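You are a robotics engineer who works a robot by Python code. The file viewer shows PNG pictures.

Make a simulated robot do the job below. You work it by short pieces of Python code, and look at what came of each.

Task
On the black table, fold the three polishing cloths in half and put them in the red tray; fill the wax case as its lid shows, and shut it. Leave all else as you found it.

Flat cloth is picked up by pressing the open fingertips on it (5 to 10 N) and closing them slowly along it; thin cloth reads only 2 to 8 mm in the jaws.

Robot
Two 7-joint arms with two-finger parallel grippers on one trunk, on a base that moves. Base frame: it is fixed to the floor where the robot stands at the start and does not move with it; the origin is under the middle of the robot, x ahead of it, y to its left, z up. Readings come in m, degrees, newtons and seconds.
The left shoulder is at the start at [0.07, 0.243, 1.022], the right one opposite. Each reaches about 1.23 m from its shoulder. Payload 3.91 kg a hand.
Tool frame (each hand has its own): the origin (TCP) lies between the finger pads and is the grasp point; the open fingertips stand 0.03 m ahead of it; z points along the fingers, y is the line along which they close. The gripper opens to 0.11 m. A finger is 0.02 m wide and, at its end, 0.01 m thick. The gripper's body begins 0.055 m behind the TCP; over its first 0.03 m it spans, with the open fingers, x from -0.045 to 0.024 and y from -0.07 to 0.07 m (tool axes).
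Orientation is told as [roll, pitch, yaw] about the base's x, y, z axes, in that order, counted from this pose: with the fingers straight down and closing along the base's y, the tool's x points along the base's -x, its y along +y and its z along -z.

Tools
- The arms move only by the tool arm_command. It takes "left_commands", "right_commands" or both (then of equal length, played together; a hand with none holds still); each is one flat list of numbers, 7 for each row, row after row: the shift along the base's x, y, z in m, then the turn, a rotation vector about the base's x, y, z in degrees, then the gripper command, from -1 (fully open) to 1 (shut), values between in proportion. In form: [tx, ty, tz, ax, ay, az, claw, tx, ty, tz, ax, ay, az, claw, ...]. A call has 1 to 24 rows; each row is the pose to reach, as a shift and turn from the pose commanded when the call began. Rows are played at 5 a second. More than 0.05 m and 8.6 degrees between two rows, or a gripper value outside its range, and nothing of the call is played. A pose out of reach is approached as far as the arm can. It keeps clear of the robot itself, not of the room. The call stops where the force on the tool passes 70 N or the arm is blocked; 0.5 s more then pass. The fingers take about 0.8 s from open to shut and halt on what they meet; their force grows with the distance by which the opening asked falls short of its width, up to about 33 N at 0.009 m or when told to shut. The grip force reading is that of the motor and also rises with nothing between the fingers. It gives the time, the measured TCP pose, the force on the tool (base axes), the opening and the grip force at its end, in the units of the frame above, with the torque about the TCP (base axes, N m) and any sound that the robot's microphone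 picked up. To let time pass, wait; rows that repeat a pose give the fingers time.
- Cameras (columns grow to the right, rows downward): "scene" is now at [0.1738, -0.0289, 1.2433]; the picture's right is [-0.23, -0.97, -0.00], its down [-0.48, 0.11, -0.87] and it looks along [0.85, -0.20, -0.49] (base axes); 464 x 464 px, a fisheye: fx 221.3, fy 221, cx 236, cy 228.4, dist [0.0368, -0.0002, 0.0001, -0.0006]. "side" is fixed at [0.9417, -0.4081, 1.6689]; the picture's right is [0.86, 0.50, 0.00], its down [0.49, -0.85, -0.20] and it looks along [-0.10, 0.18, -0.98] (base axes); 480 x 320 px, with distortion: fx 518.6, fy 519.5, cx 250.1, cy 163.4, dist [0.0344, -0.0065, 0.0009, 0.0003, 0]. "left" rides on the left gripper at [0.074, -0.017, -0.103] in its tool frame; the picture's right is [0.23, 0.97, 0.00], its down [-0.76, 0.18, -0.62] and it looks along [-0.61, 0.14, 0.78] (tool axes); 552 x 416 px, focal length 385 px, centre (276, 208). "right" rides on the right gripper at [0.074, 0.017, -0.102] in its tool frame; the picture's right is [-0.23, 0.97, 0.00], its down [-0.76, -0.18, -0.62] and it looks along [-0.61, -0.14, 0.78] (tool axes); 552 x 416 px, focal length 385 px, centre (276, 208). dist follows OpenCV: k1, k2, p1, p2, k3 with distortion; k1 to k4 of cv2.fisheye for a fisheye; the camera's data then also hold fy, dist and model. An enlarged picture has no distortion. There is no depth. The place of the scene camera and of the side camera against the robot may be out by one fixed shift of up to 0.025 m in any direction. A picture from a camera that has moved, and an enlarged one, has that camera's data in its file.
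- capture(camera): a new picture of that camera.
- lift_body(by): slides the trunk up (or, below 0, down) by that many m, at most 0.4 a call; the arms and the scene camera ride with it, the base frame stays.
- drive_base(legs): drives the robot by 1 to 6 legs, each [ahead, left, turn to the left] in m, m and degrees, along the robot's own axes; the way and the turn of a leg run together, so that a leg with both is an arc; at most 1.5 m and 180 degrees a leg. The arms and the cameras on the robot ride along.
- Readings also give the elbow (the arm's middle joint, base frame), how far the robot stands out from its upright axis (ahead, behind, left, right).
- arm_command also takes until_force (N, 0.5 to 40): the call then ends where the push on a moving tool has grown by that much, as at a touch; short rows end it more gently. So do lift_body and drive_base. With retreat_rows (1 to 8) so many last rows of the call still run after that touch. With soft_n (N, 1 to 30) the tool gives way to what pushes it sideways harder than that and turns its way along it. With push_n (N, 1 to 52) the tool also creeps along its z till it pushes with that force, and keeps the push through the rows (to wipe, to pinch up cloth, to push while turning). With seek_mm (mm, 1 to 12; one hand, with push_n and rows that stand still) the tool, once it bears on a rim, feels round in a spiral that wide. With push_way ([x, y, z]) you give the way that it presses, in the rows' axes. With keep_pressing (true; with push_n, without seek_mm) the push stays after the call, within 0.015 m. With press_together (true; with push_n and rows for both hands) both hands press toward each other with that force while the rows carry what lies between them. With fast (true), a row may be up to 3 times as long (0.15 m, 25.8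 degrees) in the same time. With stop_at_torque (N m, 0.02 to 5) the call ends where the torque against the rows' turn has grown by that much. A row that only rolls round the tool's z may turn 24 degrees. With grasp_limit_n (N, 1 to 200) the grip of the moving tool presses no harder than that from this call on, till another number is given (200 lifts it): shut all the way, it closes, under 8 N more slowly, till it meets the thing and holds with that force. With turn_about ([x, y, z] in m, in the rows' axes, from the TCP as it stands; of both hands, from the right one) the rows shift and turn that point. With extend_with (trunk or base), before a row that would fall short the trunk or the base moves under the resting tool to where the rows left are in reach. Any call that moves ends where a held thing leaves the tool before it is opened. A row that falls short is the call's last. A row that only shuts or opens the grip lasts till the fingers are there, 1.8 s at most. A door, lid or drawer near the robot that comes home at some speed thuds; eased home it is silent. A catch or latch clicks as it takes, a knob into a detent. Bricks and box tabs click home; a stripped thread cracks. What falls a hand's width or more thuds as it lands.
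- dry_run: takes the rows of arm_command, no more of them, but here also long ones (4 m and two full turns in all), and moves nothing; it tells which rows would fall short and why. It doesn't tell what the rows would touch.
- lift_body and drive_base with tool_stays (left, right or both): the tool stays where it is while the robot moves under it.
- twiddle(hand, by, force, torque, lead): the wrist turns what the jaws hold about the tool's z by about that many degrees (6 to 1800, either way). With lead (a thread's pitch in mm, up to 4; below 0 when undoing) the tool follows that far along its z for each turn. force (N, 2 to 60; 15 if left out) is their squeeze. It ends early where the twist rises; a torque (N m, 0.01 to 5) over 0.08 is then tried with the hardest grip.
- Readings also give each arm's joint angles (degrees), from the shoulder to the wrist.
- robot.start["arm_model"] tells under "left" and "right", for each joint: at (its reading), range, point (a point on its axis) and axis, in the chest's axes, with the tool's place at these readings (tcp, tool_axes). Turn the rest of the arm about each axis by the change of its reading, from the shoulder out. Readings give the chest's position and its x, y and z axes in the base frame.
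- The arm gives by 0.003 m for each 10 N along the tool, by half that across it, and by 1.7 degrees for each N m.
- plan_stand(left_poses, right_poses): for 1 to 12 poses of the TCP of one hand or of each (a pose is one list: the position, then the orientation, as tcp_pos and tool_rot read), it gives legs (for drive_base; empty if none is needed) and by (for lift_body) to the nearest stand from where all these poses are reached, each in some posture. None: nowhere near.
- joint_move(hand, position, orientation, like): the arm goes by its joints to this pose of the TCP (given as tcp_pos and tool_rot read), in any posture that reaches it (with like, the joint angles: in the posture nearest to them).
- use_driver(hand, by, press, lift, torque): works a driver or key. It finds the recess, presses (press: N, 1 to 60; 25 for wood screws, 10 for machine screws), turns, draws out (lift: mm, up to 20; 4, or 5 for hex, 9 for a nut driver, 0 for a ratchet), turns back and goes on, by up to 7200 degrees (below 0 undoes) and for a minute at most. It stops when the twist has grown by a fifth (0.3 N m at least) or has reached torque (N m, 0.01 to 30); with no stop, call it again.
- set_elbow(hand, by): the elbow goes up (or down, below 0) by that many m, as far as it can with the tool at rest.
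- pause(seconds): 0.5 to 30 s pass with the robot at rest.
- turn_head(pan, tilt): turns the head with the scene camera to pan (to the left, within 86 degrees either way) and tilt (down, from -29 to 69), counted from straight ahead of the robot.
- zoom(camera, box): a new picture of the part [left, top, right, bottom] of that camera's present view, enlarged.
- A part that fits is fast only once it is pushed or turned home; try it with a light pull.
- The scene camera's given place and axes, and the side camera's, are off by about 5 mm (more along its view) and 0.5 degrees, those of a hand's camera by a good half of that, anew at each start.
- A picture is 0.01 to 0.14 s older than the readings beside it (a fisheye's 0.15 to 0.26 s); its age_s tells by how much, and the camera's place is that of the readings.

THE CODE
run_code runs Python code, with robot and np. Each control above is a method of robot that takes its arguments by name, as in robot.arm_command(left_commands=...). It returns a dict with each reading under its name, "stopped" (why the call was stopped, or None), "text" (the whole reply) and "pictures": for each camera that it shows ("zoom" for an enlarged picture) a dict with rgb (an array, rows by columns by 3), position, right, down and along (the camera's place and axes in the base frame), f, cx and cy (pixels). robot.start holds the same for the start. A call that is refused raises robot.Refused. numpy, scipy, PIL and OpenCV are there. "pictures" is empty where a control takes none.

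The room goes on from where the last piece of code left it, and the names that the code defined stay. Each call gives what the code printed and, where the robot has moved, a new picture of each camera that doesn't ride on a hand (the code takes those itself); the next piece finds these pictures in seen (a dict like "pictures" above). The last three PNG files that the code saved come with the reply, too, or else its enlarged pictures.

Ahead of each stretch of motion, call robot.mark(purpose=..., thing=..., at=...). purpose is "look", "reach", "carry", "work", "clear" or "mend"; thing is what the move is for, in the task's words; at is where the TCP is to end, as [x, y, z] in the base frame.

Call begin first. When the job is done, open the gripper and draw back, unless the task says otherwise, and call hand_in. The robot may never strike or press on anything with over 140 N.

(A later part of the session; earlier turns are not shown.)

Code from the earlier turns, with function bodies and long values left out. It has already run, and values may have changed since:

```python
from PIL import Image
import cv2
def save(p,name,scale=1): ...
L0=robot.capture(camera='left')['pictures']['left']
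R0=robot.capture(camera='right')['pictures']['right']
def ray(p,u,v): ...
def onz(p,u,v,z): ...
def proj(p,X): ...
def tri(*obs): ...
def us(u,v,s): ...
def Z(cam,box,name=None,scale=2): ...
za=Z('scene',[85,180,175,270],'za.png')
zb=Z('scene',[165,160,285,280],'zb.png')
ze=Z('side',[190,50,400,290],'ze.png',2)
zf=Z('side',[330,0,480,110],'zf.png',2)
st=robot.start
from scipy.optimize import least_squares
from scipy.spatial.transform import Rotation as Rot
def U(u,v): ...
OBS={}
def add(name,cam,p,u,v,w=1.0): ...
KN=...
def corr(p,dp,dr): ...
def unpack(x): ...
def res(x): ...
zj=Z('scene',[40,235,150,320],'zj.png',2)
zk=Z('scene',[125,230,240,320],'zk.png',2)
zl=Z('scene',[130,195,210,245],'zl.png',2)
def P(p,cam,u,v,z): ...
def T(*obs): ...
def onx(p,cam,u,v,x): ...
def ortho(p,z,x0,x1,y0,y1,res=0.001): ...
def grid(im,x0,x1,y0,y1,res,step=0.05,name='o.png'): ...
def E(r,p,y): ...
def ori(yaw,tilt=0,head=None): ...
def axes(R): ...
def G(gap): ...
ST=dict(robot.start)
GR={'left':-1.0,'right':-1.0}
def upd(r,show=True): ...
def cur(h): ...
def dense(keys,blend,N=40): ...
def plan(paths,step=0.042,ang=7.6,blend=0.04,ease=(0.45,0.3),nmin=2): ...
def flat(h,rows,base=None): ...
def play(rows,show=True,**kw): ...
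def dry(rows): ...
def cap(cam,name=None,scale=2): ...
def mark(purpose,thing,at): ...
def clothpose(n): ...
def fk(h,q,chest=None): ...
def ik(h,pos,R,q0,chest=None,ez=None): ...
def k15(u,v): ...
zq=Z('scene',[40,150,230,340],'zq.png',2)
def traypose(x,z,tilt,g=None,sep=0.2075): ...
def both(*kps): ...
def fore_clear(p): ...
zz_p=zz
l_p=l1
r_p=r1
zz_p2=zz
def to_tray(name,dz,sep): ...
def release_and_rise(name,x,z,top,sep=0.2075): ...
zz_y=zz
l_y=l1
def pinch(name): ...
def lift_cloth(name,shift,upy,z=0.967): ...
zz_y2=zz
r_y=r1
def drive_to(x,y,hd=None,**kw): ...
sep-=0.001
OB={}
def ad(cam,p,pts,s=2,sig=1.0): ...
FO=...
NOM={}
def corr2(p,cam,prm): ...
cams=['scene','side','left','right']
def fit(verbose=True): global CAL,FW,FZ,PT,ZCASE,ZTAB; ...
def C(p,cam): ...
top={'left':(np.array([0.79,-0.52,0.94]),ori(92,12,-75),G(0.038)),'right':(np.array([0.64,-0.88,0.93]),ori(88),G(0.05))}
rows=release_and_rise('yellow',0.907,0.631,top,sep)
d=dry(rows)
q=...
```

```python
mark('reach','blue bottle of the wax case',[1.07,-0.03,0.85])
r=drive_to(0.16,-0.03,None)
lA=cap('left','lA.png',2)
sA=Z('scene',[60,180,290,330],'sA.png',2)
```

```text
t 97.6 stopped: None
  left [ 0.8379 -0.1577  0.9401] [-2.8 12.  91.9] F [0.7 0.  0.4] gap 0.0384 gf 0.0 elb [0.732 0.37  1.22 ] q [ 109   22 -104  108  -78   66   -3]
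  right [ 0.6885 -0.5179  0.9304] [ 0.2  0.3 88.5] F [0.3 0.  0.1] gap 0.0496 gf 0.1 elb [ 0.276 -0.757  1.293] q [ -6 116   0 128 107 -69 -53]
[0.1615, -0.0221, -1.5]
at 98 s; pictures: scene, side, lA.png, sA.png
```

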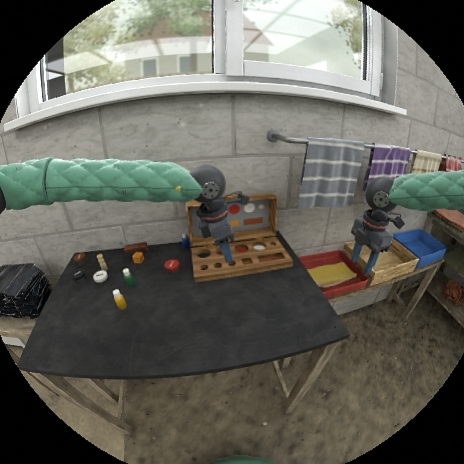

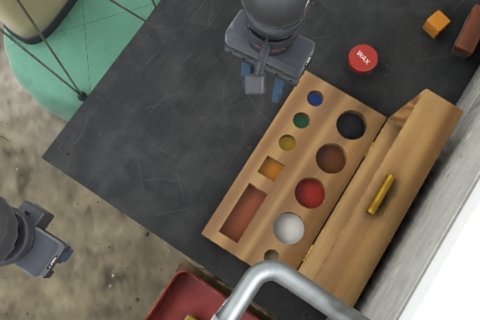

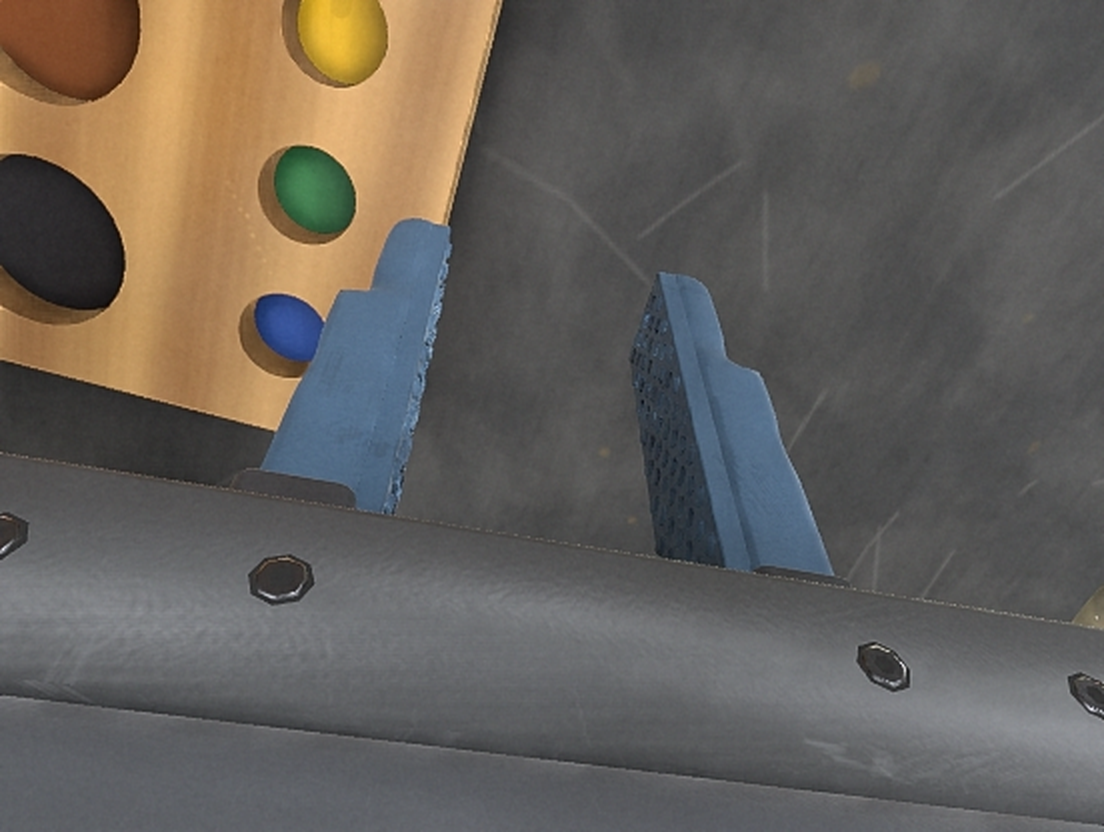

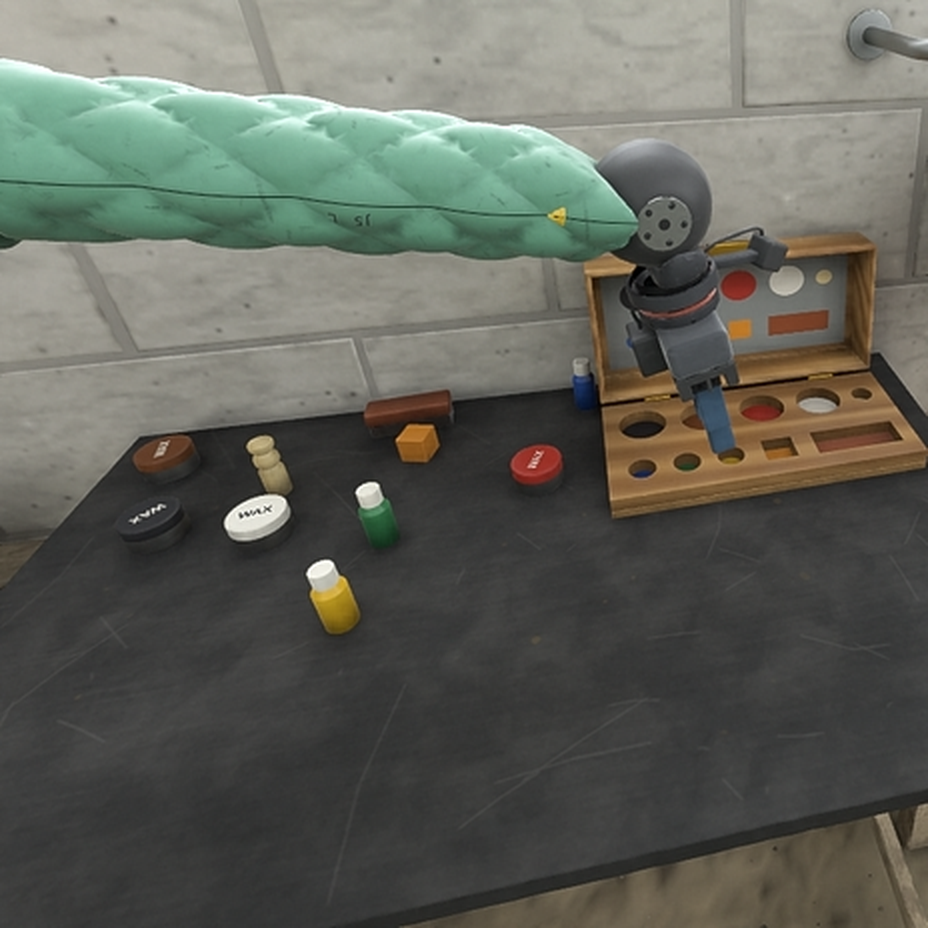

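```python
def circ(c,r,z=None,n=72):
    t=np.linspace(0,2*np.pi,n); return np.stack([c[0]+r*np.cos(t),c[1]+r*np.sin(t),np.full(n,c[2] if z is None else z)],1)
def over(p,cam,curves,name,s=2,col=(0,255,255),crop=None):
    im=np.array(Image.fromarray(np.asarray(p['rgb']).astype(np.uint8)).resize((int(p['rgb'].shape[1]*s),int(p['rgb'].shape[0]*s)),Image.LANCZOS))
    q=C(p,cam)
    for cv_ in curves:
        cv_=np.atleast_2d(cv_)
        if ((cv_-q['position'])@q['along']).min()<0.01: continue
        uv=((proj(q,cv_)+.5)*s-.5)
        for u,v in uv:
            if abs(u)<5000 and abs(v)<5000: cv2.circle(im,(int(u*16),int(v*16)),18,col,-1,cv2.LINE_AA,4)
    if crop: im=im[crop[1]:crop[3],crop[0]:crop[2]]
    Image.fromarray(im).save(name)
def seg(*ps,n=12): return np.vstack([np.linspace(a,b,n) for a,b in zip(ps[:-1],ps[1:])])
RH={'hblack':.0262,'hbrown':.0262,'hred':.0262,'hwhite':.0262,'hdaub':.0128,'hblue':.0148,'hgreen':.0148,'hyel':.0148}
def wells(): return [circ(PT[n],r,n=36) for n,r in RH.items()]+[seg(*[PT[k+x] for x in('FL','BL','BR','FR','FL')]) for k in('sq','rc')]+[seg(PT['caseBLt'],PT['caseFLt'],PT['caseFRt'],n=30)]
lA2=Z('left',[0,0,280,230]); over(lA2,'left',wells(),'o1.png')
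dA=Z('side',[210,70,380,280]); over(dA,'side',wells(),'o2.png',3)
```

```text
at 98 s; pictures: o1.png, o2.png
```

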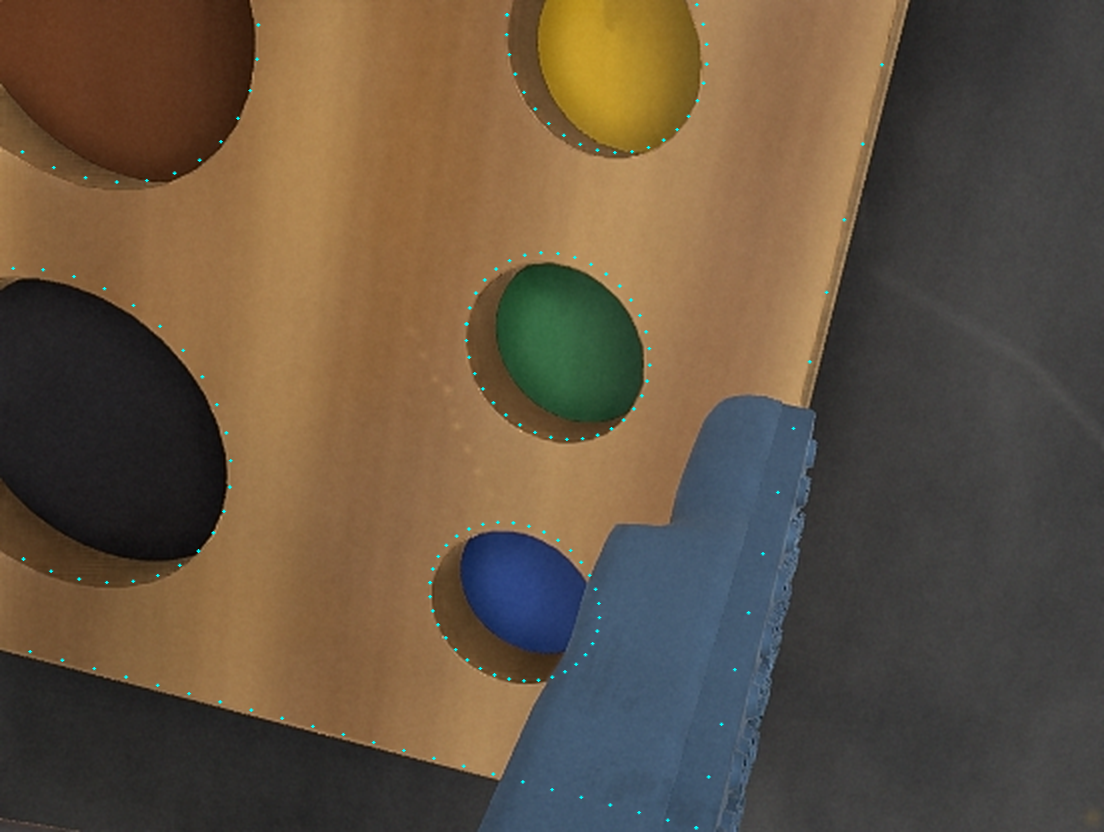

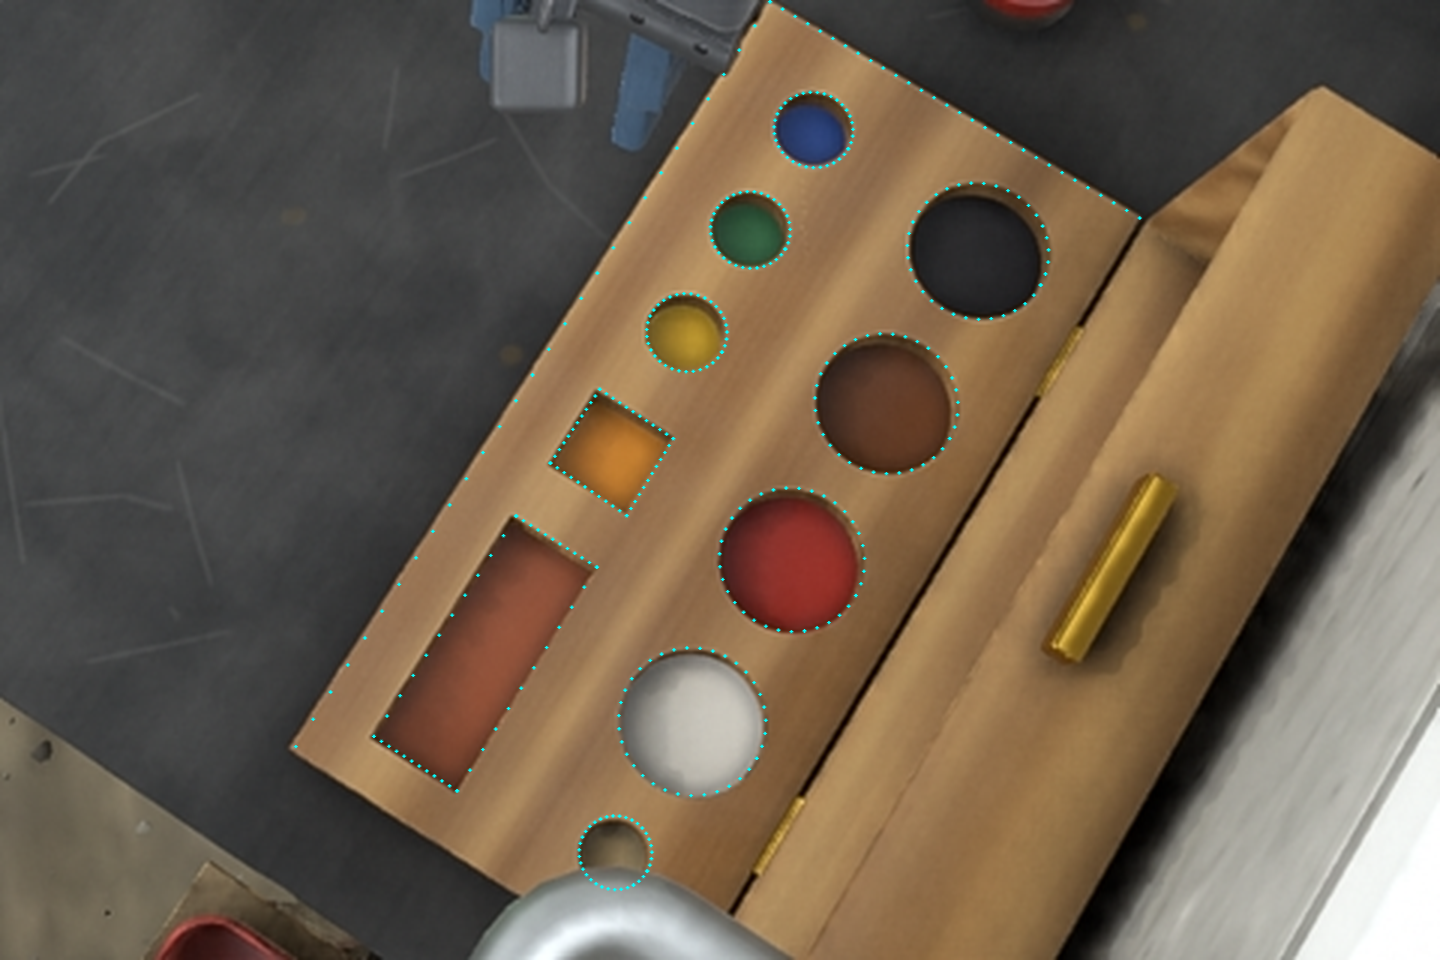

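```python
def boxpts(x0,x1,y0,y1,z0,z1,d=0.005):
    g=np.meshgrid(*[np.linspace(a,b,max(2,int(np.ceil((b-a)/d))+1)) for a,b in((x0,x1),(y0,y1),(z0,z1))],indexing='ij')
    Pn=np.stack([k.ravel() for k in g],1); lo=np.array([x0,y0,z0]); hi=np.array([x1,y1,z1])
    return Pn[(np.isclose(Pn,lo)|np.isclose(Pn,hi)).any(1)]
_t=np.linspace(0,2*np.pi,24,endpoint=False)
_ring=np.vstack([np.stack([0.037*np.cos(_t),0.037*np.sin(_t),np.full(24,z)],1) for z in(-0.115,-0.13,-0.15)])
_s=np.random.default_rng(0).normal(size=(400,3)); _ball=_s/np.linalg.norm(_s,axis=1)[:,None]*0.047+[0,0,-0.19]
FIX={'body':boxpts(-.025,.025,-.056,.056,-.115,-.055),'box':boxpts(-.047,-.024,-.017,.017,-.118,-.066),'ring':_ring,'ball':_ball,'cam':boxpts(.062,.105,-.036,.002,-.137,-.094,0.01)}
def handpts(w):
    o=dict(FIX); f=np.vstack([boxpts(-.01,.01,w/2,w/2+.01,0.003,.029,0.003),boxpts(-.0105,.0105,w/2,w/2+.015,-.045,.003),boxpts(-.012,.012,w/2,w/2+.018,-.07,-.045)])
    o['fing']=np.vstack([f,f*[1,-1,1]]); return o
def sd_box(Pn,c,R,hs):
    q=np.abs((Pn-c)@R)-hs; return np.linalg.norm(np.maximum(q,0),axis=1)+np.minimum(q.max(1),0)
def sd_cyl(Pn,c,r,z0,z1):
    a=np.linalg.norm(Pn[:,:2]-np.array(c[:2]),axis=1)-r; b=np.abs(Pn[:,2]-(z0+z1)/2)-(z1-z0)/2
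    return np.hypot(np.maximum(a,0),np.maximum(b,0))+np.minimum(np.maximum(a,b),0)
CY=np.degrees(np.arctan2(*(PT['caseFLt']-PT['caseFRt'])[[1,0]]))-90; print('case yaw',CY)
RC=Rot.from_euler('z',CY,degrees=True).as_matrix(); CW=np.linalg.norm(PT['caseFLt']-PT['caseFRt']); CD=np.linalg.norm(PT['caseFLt']-PT['caseBLt']); print(CW,CD)
CC=(PT['caseFRt']+PT['caseBLt'])/2; HINGE=CC+RC[:,0]*(CD/2+0.001)+[0,0,0.001]
li=T((zb,'scene',259,164),(ze,'side',829,104)); lo=T((zb,'scene',259,148),(ze,'side',927,163)); hl=T((zb,'scene',506,122),(ze,'side',738,336)); hr=T((zb,'scene',611,116),(ze,'side',683,434))
for n,x in(('lid rim corner',li),('outer',lo),('handle L',hl),('handle R',hr)): print(n,x,(x[0]-HINGE)@RC)
LIDA=95.0
def lidframe(a):
    Rl=RC@Rot.from_euler('y',a,degrees=True).as_matrix(); return Rl
IT={'blue':[PT['bluecap'][:2],.0128,ZTAB,.8617],'green':[PT['greencap'][:2],.0128,ZTAB,.8617],'yellow':[PT['yelcap'][:2],.0128,ZTAB,.862],'dauber':[PT['daubtop'][:2],.0115,ZTAB,.864],
    'red':[PT['redA'][:2],.0255,ZTAB,.83],'white':[PT['whiteA'][:2],.0255,ZTAB,.83],'black':[PT['blackA'][:2],.0255,ZTAB,.83],'brown':[PT['brownA'][:2],.0255,ZTAB,.83],'cube':[np.array([1.028,.129]),.021,ZTAB,.831]}
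BR=[np.array([1.088,.141,.82]),Rot.from_euler('z',1.5,degrees=True).as_matrix(),np.array([.016,.046,.02])]
def sdf(Pn,skip=()):
    Rl=lidframe(LIDA)
    o={'wall':(1.1364+0.056*(Pn[:,1]-0.184)-Pn[:,0]),'table':Pn[:,2]-ZTAB,'case':sd_box(Pn,CC-[0,0,.012],RC,np.array([CD/2,CW/2,.012])),
       'lid':sd_box(Pn,HINGE+Rl@[-CD/2-.001,0,.030],Rl,np.array([CD/2+.001,CW/2,.030])),'handle':sd_box(Pn,HINGE+Rl@[-CD-.008,0,.012],Rl,np.array([.008,.03,.006])),
       'rail':sd_box(Pn,np.array([1.03,-.72,1.205]),np.eye(3),np.array([.075,.335,.012])),'towel':sd_box(Pn,np.array([.955,-.57,1.09]),np.eye(3),np.array([.025,.125,.125])),'brush':sd_box(Pn,*BR)}
    for n,(c,r_,z0,z1) in IT.items(): o[n]=sd_cyl(Pn,c,r_,z0,z1)
    return {k:v for k,v in o.items() if k not in skip}
def clear(p,R,g,skip=(),held=None):
    w=(1-g)/2*0.11; A=axes(R); out=[]
    hp=handpts(max(w,held[1]) if held else w)
    if held: hp['held']=held[0]
    for part,pts in hp.items():
        for k,v in sdf(pts@A.T+p,skip).items(): out.append((round(float(v.min()),4),part,k))
    return sorted(out)
def check(rows,skip=(),held=None,lim=0.012):
    best={}
    for i,(p,R,g) in enumerate(rows):
        for dist,part,k in clear(p,R,g,skip,held):
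            if dist<lim and dist<best.get((part,k),(9,))[0]: best[(part,k)]=(dist,i)
    print(len(rows),'rows; near:',best); return best
for th,ps in((60,13),(65,13),(70,12),(60,16),(55,15)):
    R=ori(90+ps,th,-90+ps); zt_=axes(R)[:,2]; p=np.array([*PT['bluecap'][:2],0.836])-0.0235*zt_
    print(th,ps,clear(p,R,G(0.036),('blue',))[:4])
```

```text
case yaw -1.810091341319719
0.33027185499319706 0.1601288179318208
lid rim corner (array([ 1.0439, -0.0718,  0.9887]), [0.0004, 0.0004]) [0.0125 0.1648 0.1631]
outer (array([ 1.1029, -0.0737,  0.9812]), [0.0017, 0.0017]) [0.0716 0.1648 0.1556]
handle L (array([ 1.0571, -0.208 ,  0.9984]), [0.0003, 0.0003]) [0.03   0.0291 0.1728]
handle R (array([ 1.0555, -0.2661,  0.9986]), [0.0009, 0.0009]) [ 0.0303 -0.029   0.173 ]
60 13 [(0.0004, 'fing', 'lid'), (0.0076, 'body', 'wall'), (0.0163, 'fing', 'wall'), (0.0214, 'fing', 'case')]
65 13 [(0.0009, 'fing', 'lid'), (0.009, 'body', 'wall'), (0.0164, 'fing', 'wall'), (0.0175, 'box', 'brush')]
70 12 [(0.0019, 'fing', 'lid'), (0.0089, 'body', 'wall'), (0.0105, 'box', 'brush'), (0.0166, 'fing', 'wall')]
60 16 [(-0.0009, 'fing', 'lid'), (0.0112, 'body', 'wall'), (0.0162, 'fing', 'wall'), (0.0213, 'fing', 'case')]
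55 15 [(-0.001, 'fing', 'lid'), (0.0083, 'body', 'wall'), (0.0161, 'fing', 'wall'), (0.0214, 'fing', 'case')]
at 98 s; pictures: none, as the robot has not moved
```

```python
Rb=ori(101,65,-79); zb_=axes(Rb)[:,2]
pg=np.array([*PT['bluecap'][:2],0.837])-0.0245*zb_
print(clear(pg,Rb,G(0.034),('blue',))[:4])
hd=np.array([np.cos(np.radians(-79)),np.sin(np.radians(-79)),0])
pre=pg-0.028*hd+[-0.002,0,0.018]
rows=plan({'left':[([0.95,0.0,0.925],ori(97,42,-79),G(0.034)),([1.045,0.025,0.895],Rb,None),(pre,None,None)]},blend=0.05)
check(rows['left'],lim=0.02); dry(rows)
q=np.array(ST['left_joint angles'])
for p_,R_,g_ in rows['left']:
    q,e=ik('left',p_,R_,q); p,A=fk('left',q); print(p_.round(3),q.round(),p[3].round(2),p[5].round(2))
```

```text
[(0.0029, 'fing', 'lid'), (0.0067, 'body', 'wall'), (0.0153, 'box', 'brush'), (0.0177, 'fing', 'wall')]
11 rows; near: {('fing', 'blue'): (0.0123, 10), ('body', 'wall'): (0.0156, 10), ('box', 'brush'): (0.0199, 10)}
11 rows: every row is in reach
[ 0.848 -0.143  0.939] [ 107.   24. -104.  107.  -78.   64.   -5.] [0.73 0.39 1.21] [ 0.84 -0.1   1.12]
[ 0.867 -0.117  0.936] [ 106.   28. -103.  108.  -79.   61.   -8.] [0.72 0.42 1.19] [ 0.85 -0.05  1.11]
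[ 0.89  -0.085  0.933] [ 103.   33. -102.  108.  -79.   57.  -12.] [0.71 0.47 1.16] [ 0.87 -0.    1.1 ]
[ 0.913 -0.052  0.93 ] [ 100.   37. -100.  107.  -77.   52.  -17.] [0.69 0.5  1.14] [0.89 0.05 1.09]
[ 0.937 -0.022  0.926] [ 97.  41. -98. 106. -74.  48. -23.] [0.67 0.53 1.11] [0.91 0.09 1.07]
[ 0.965 -0.     0.919] [ 92.  44. -94. 103. -70.  45. -30.] [0.66 0.55 1.08] [0.94 0.13 1.05]
[0.995 0.012 0.911] [ 87.  44. -90.  99. -64.  42. -38.] [0.66 0.55 1.04] [0.97 0.16 1.03]
[1.022 0.017 0.901] [ 81.  44. -84.  95. -58.  39. -46.] [0.66 0.55 1.  ] [0.99 0.18 1.  ]
[1.046 0.016 0.889] [ 76.  42. -80.  91. -54.  39. -52.] [0.66 0.54 0.97] [1.01 0.18 0.97]
[1.06  0.002 0.873] [ 76.  40. -80.  88. -54.  39. -54.] [0.67 0.52 0.96] [1.03 0.17 0.95]
[ 1.065 -0.006  0.865] [ 75.  39. -80.  87. -54.  38. -54.] [0.68 0.51 0.95] [1.03 0.16 0.95]
at 98 s; pictures: scene, side
```

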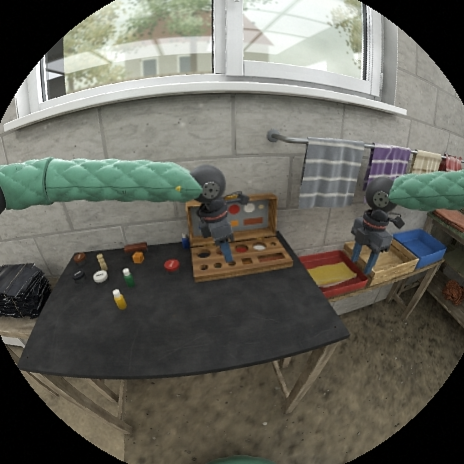

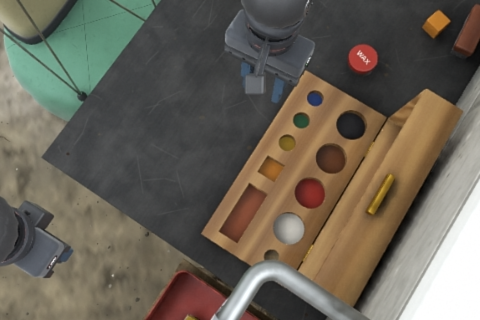

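```python
mark('reach','blue bottle of the wax case',pg)
r=play(rows)
lB=cap('left')
def lidlines():
    Rl=lidframe(LIDA); f=lambda x,y,z:HINGE+Rl@[x,y,z]
    return [seg(f(0,CW/2,0),f(-CD,CW/2,0),f(-CD,CW/2,.06),f(0,CW/2,.06),f(0,CW/2,0),n=25)]
def itemc(n): c,r_,z0,z1=IT[n]; return [circ([*c,z0],r_,n=24),circ([*c,z1],r_ if r_>0.02 else 0.0095,n=24)]
over(lB,'left',itemc('blue')+lidlines()+wells(),'o1.png')
zz=Z('scene',[60,190,260,320],'zz.png',2)
```

```text
t 100.3 stopped: None
  left [ 1.0655 -0.007   0.8649] [  0.3  65.2 101.3] F [0.8 1.3 0.8] gap 0.0354 gf 0.1 elb [0.673 0.521 0.959] q [ 76  40 -80  89 -54  37 -54]
  right [ 0.6882 -0.5189  0.9302] [ 0.2  0.2 88.5] F [ 0.1 -0.1  0.1] gap 0.0496 gf 0.0 elb [ 0.274 -0.758  1.292] q [ -6 116   0 128 107 -69 -53]
   left joints allow a turn about the tool's z of: [120.0, -290.0]
at 100 s; pictures: scene, side, o1.png, zz.png
```

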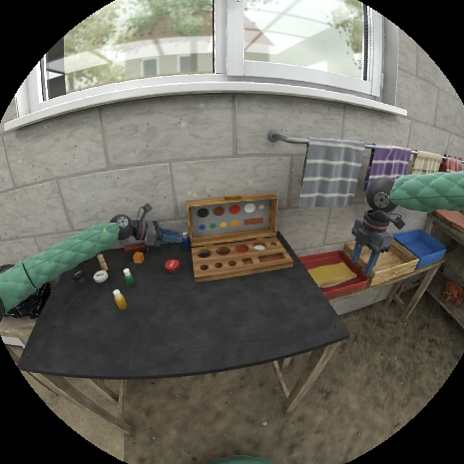

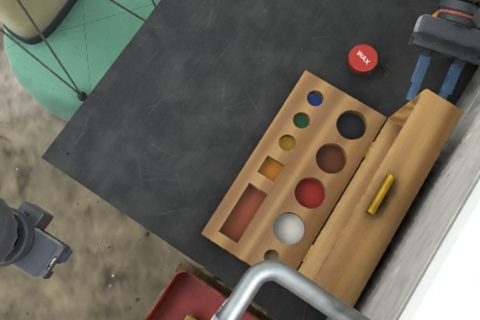

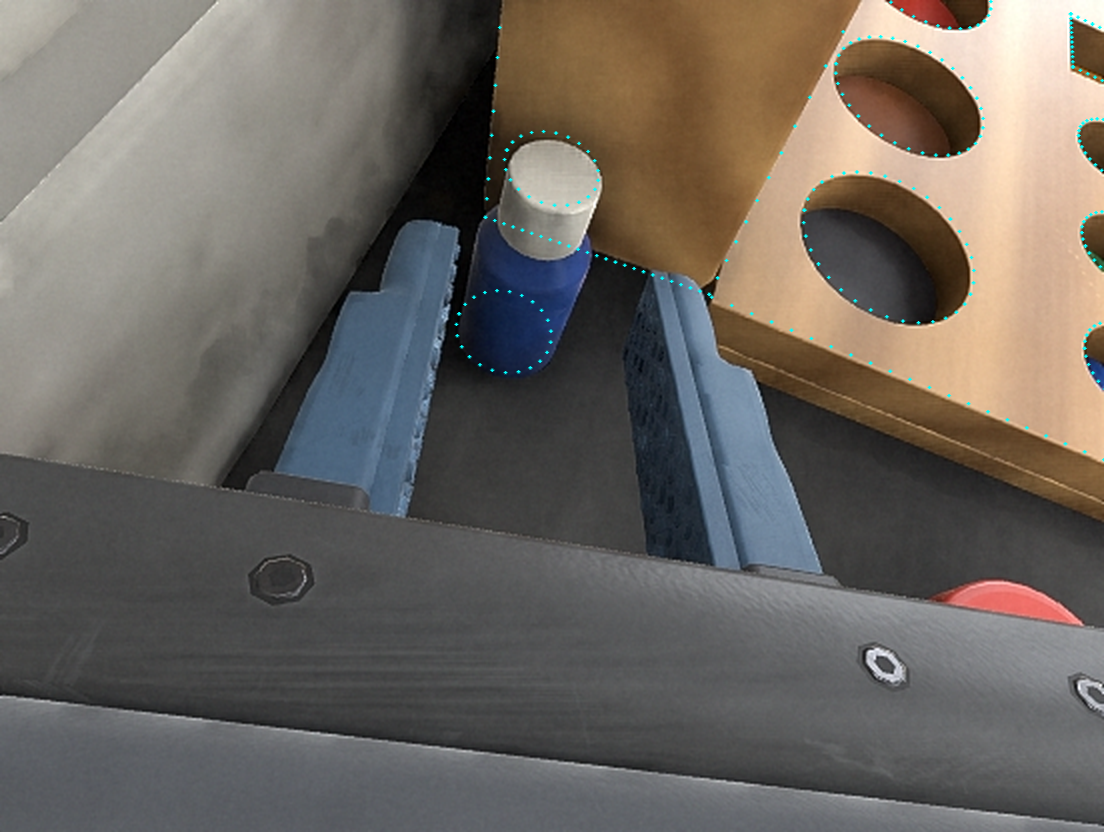

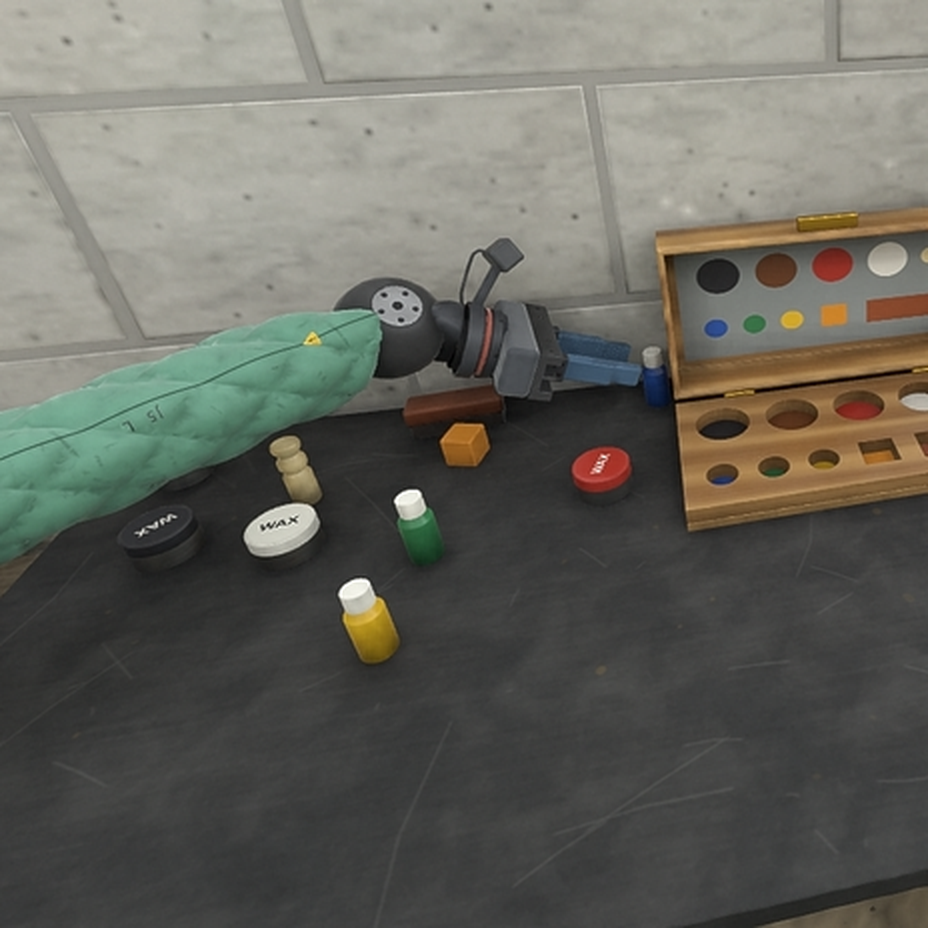

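```python
bc=P(lB,'left',556,177,0.8617); print(bc,P(lB,'left',508,170,0.8617),P(lB,'left',602,183,0.8617))
IT['blue'][0]=bc[:2]
pg=np.array([*bc[:2],0.837])-0.0245*zb_
print(clear(pg,Rb,G(0.0354),('blue',))[:4])
rows=plan({'left':[(pg-0.012*hd+[0,0,0.003],Rb,None),(pg,None,None)]},step=0.012,blend=0.01)
check(rows['left'],lim=0.008)
r=play(rows,until_force=3.5)
lC=cap('left'); over(lC,'left',itemc('blue')+lidlines()+wells(),'o1.png')
```

```text
[ 1.0755 -0.0535  0.8617] [ 1.0846 -0.0507  0.8617] [ 1.0666 -0.0565  0.8617]
[(0.0047, 'fing', 'lid'), (0.0083, 'body', 'wall'), (0.0149, 'box', 'brush'), (0.0187, 'fing', 'wall')]
5 rows; near: {('fing', 'blue'): (0.0042, 2), ('fing', 'lid'): (0.0049, 4)}
t 102.8 stopped: None
  left [ 1.0706 -0.0313  0.8478] [ -0.2  64.7 100.9] F [0.9 1.  0.8] gap 0.0354 gf 0.0 elb [0.685 0.501 0.953] q [ 75  37 -81  87 -55  36 -53]
  right [ 0.6881 -0.5193  0.9301] [ 0.2  0.2 88.5] F [ 0.  -0.1  0. ] gap 0.0496 gf 0.1 elb [ 0.274 -0.758  1.292] q [ -6 116   0 128 107 -69 -53]
   left joints allow a turn about the tool's z of: [120.0, -300.0]
at 103 s; pictures: scene, side, o1.png
```

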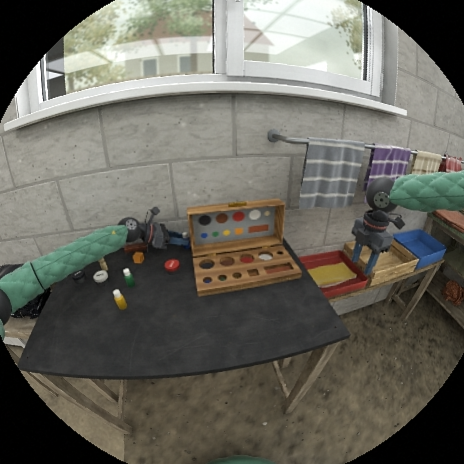

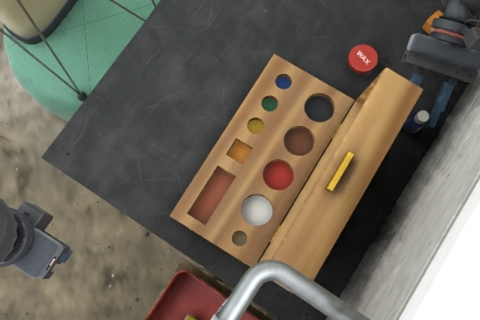

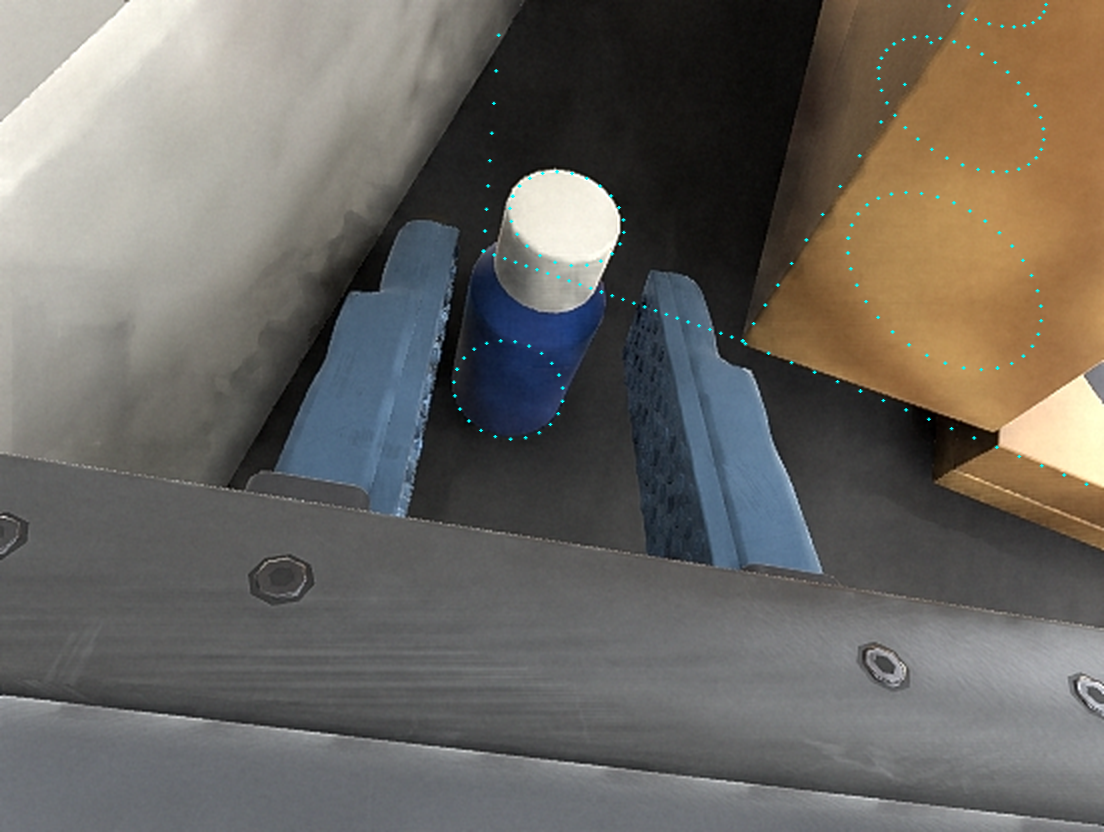

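```python
print(r['text'])
d1=Z('side',[155,40,435,300],'d1.png',3)
s1=Z('scene',[170,185,310,305],'s1.png',2)
```

```text
time: 102.8
left_tcp_pos: [1.0706, -0.0313, 0.8478]
left_tool_rot: [-0.2, 64.7, 100.9]
left_ft_force: [0.9, 1.0, 0.8]
left_wrist_torque: [0.11, 0.18, -0.28]
left_finger_gap: 0.0354
left_grasp_force: 0.0
left_joint angles: [75.4, 37.4, -81.4, 87.2, -55.4, 36.4, -53.3]
left_elbow: [0.685, 0.501, 0.953]
right_tcp_pos: [0.6881, -0.5193, 0.9301]
right_tool_rot: [0.2, 0.2, 88.5]
right_ft_force: [0.0, -0.1, 0.0]
right_wrist_torque: [0.02, 0.0, 0.0]
right_finger_gap: 0.0496
right_grasp_force: 0.1
right_joint angles: [-6.3, 115.9, 0.2, 128.4, 106.6, -69.3, -53.2]
right_elbow: [0.274, -0.758, 1.292]
left joints allow a turn about the tool's z of: [120.0, -300.0]
trunk travel left (down, up): [-0.506, 0.434]
robot x, y, heading: [0.1614, -0.0223, -1.5]
stands out: [0.96, 0.27, 0.63, 0.83]
chest position: [0.1701, -0.0284, 1.0605]
chest axes: [[0.9996, -0.0276, -0.0082], [0.0276, 0.9996, 0.0019], [0.0082, -0.0022, 1.0]]
head pan, tilt: [-13.1, 29.0]
at 103 s; pictures: d1.png, s1.png
```

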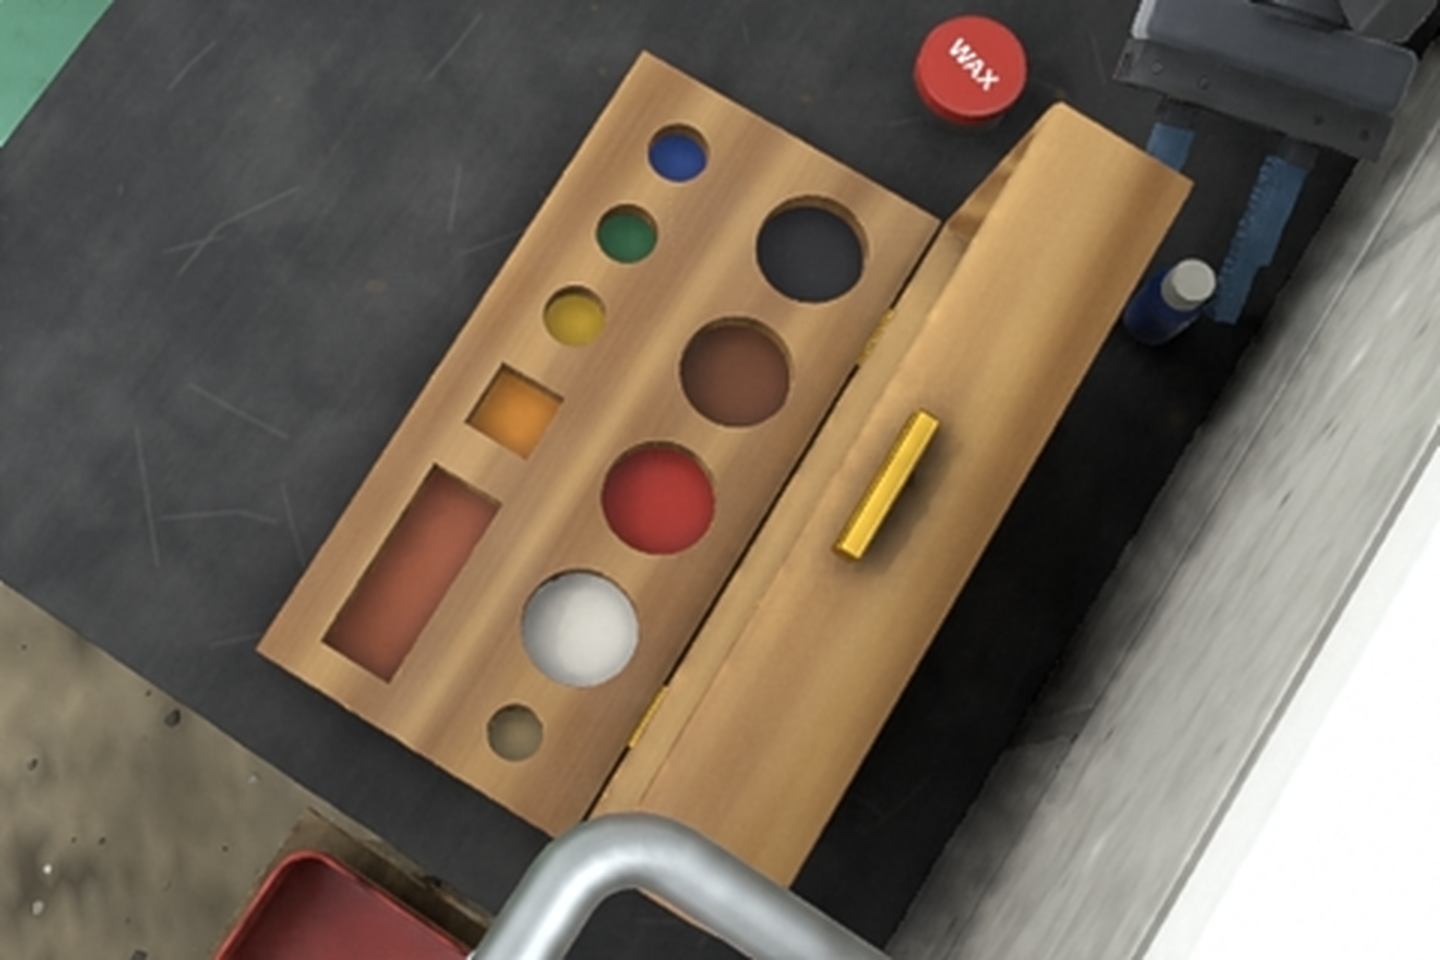

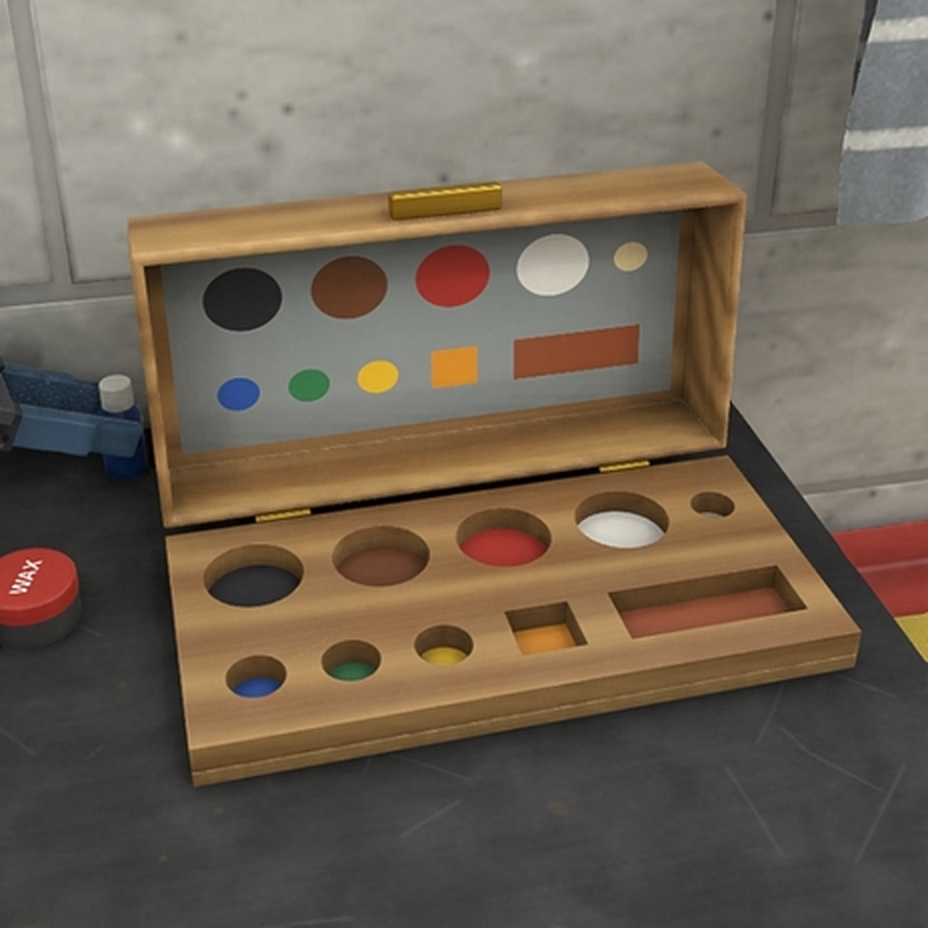

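```python
CASEN=[n for n in PT if n[0]=='h' or n[:2] in('sq','rc') or n.startswith('case')]
PT0={n:PT[n].copy() for n in PT}
def k3(u,v): return (u*2/3,v*2/3)
oA=[('hblue',678,153),('hgreen',627,234),('hyel',574,315),('hblack',813,248),('hbrown',737,371),('hred',659,497),('hwhite',580,628),('hdaub',515,732),('sqFL',503,364),('sqBL',564,400),('sqBR',529,460),('sqFR',466,422),('rcFL',435,464),('rcBL',502,505),('rcBR',390,684),('rcFR',322,642),('caseFLt',643,51),('caseBLt',941,222),('caseFRt',257,650)]
oB=[('hblue',256,677),('hgreen',351,660),('hyel',444,645),('hblack',254,575),('hbrown',381,555),('hred',504,536),('hwhite',622,519),('hdaub',712,504),('sqBL',505,611),('sqBR',570,602),('sqFR',588,644),('sqFL',521,655),('rcBL',609,594),('rcBR',778,566),('rcFR',808,609),('rcFL',632,639),('caseFLt',189,749),('caseBLt',166,537),('caseFRt',861,631)]
def rigid(A,B):
    a,b=A.mean(0),B.mean(0); H=(A-a)[:,:2].T@(B-b)[:,:2]; th=np.arctan2(H[0,1]-H[1,0],H[0,0]+H[1,1])
    R=Rot.from_euler('z',th).as_matrix(); e=(A-a)@R.T+b-B; return R,a,b,np.degrees(th),np.abs(e).max()
A_=np.array([PT0[n] for n,u,v in oA]); B_=np.array([P(d1,'side',*k3(u,v),ZCASE) for n,u,v in oA]); Ra,a_,b_,th,e=rigid(A_,B_); print('side',b_-a_,th,e)
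A2=np.array([PT0[n] for n,u,v in oB]); B2=np.array([P(s1,'scene',u,v,ZCASE) for n,u,v in oB]); Rs,a2,b2,th2,e2=rigid(A2,B2); print('scene',b2-a2,th2,e2)
print('red tin',P(d1,'side',*k3(973,64),0.8301),PT['redA'],'blue',P(d1,'side',*k3(1194,279),0.8617))
print('lid',T((s1,'scene',133,250),(d1,'side',*k3(1058,102))),T((s1,'scene',128,218),(d1,'side',*k3(1194,183))))
s2=Z('scene',[60,200,200,320],'s2.png',2)
s3=Z('scene',[280,230,400,320],'s3.png',2)
```

```text
side [-0.0608 -0.0012 -0.    ] 0.47691763053103203 0.001674065010160819
scene [-0.0602 -0.0005 -0.    ] 0.4894539781196865 0.0011229364308877887
red tin [0.9455 0.0027 0.8301] [0.9463 0.0022 0.8301] blue [ 1.0768 -0.0532  0.8617]
lid (array([ 0.9821, -0.0728,  0.9909]), [0.0001, 0.0001]) (array([ 1.0416, -0.0728,  0.9826]), [0.0008, 0.0008])
at 103 s; pictures: s2.png, s3.png
```

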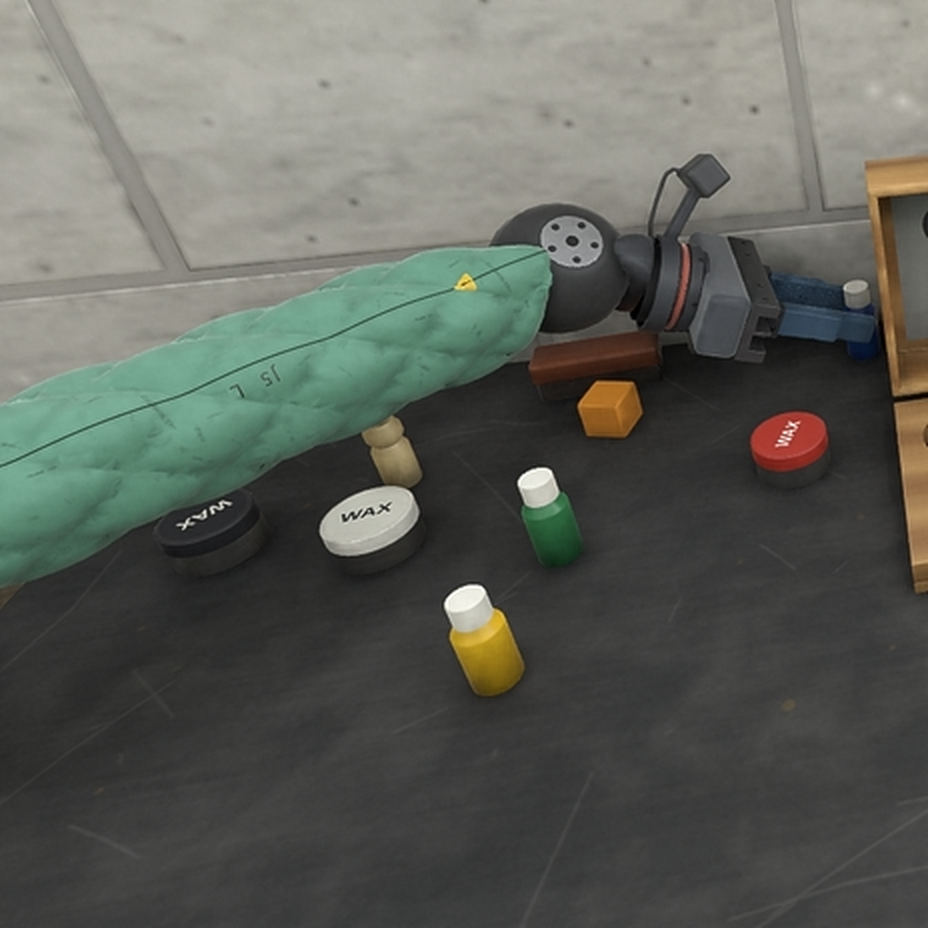

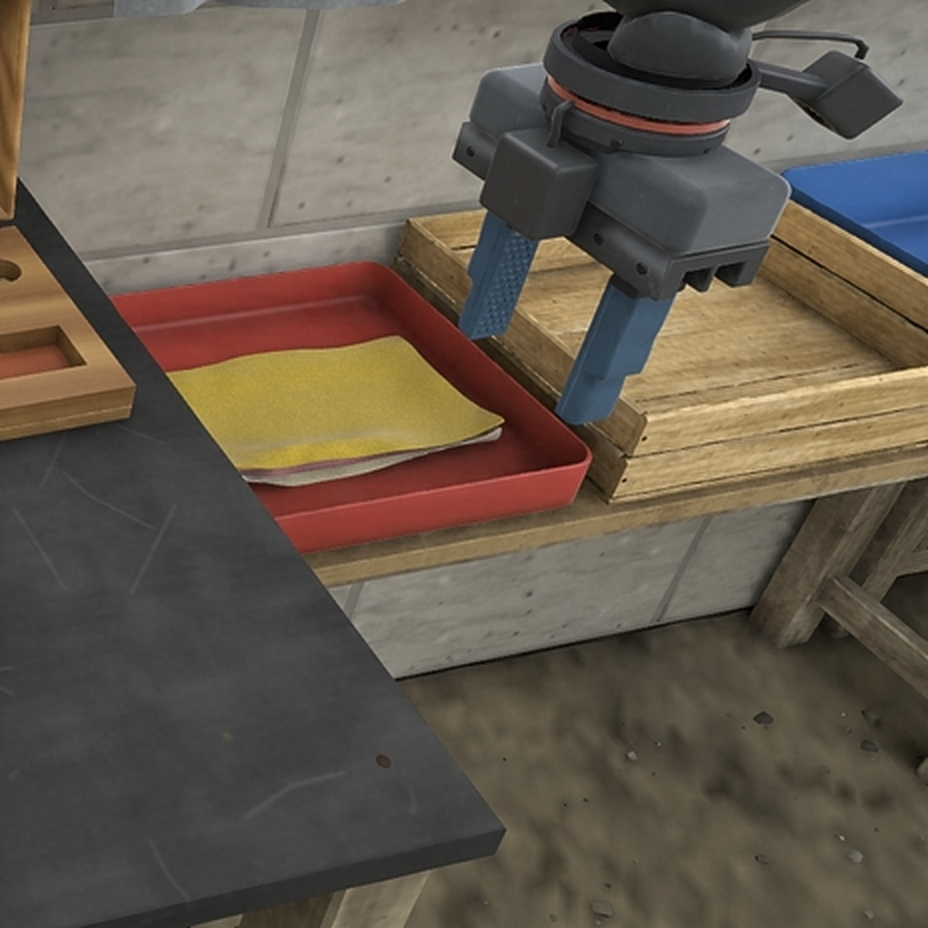

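```python
def set_case(R,a,b):
    global CY,RC,CC,HINGE
    for n in CASEN: PT[n]=(PT0[n]-a)@R.T+b
    CY=np.degrees(np.arctan2(*(PT['caseFLt']-PT['caseFRt'])[[1,0]]))-90
    RC=Rot.from_euler('z',CY,degrees=True).as_matrix(); CC=(PT['caseFRt']+PT['caseBLt'])/2; HINGE=CC+RC[:,0]*(CD/2+0.001)+[0,0,0.001]
set_case(Ra,a_,b_+[0.0003,0.0006,0])
print(CY,{n:PT[n].round(4).tolist() for n in RH})
for n in RH: RH[n]={'b':.0258,'r':.0258,'w':.0258,'d':.0125}.get(n[1],.0142) if n!='hblue' else .0142
mark('reach','blue bottle of the wax case',cur('left')[0])
def grip(lim=15,h='left'):
    r=robot.arm_command(**{h+'_commands':[0,0,0,0,0,0,1.0]},grasp_limit_n=lim); GR[h]=1.0; return upd(r)
r=grip(15)
lD=cap('left'); over(lD,'left',itemc('blue')+lidlines()+wells(),'o1.png')
```

```text
-1.3331737107886852 {'hblack': [0.9227, -0.1128, 0.8246], 'hbrown': [0.9213, -0.1808, 0.8246], 'hred': [0.9197, -0.2487, 0.8246], 'hwhite': [0.9175, -0.3175, 0.8246], 'hdaub': [0.9171, -0.3713, 0.8246], 'hblue': [0.8473, -0.1028, 0.8247], 'hgreen': [0.846, -0.1487, 0.8246], 'hyel': [0.8452, -0.1948, 0.8246]}
t 103.8 stopped: None
  left [ 1.0712 -0.031   0.8482] [ -0.4  64.7 100.6] F [-0.1  0.   3.3] gap 0.0246 gf 12.6 elb [0.685 0.501 0.952] q [ 75  37 -81  87 -55  36 -54]
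  right [ 0.6881 -0.5194  0.93  ] [ 0.2  0.2 88.5] F [ 0.2 -0.1  0. ] gap 0.0496 gf 0.0 elb [ 0.274 -0.758  1.292] q [ -6 116   0 128 107 -69 -53]
   left joints allow a turn about the tool's z of: [120.0, -300.0]
at 104 s; pictures: scene, side, o1.png
```

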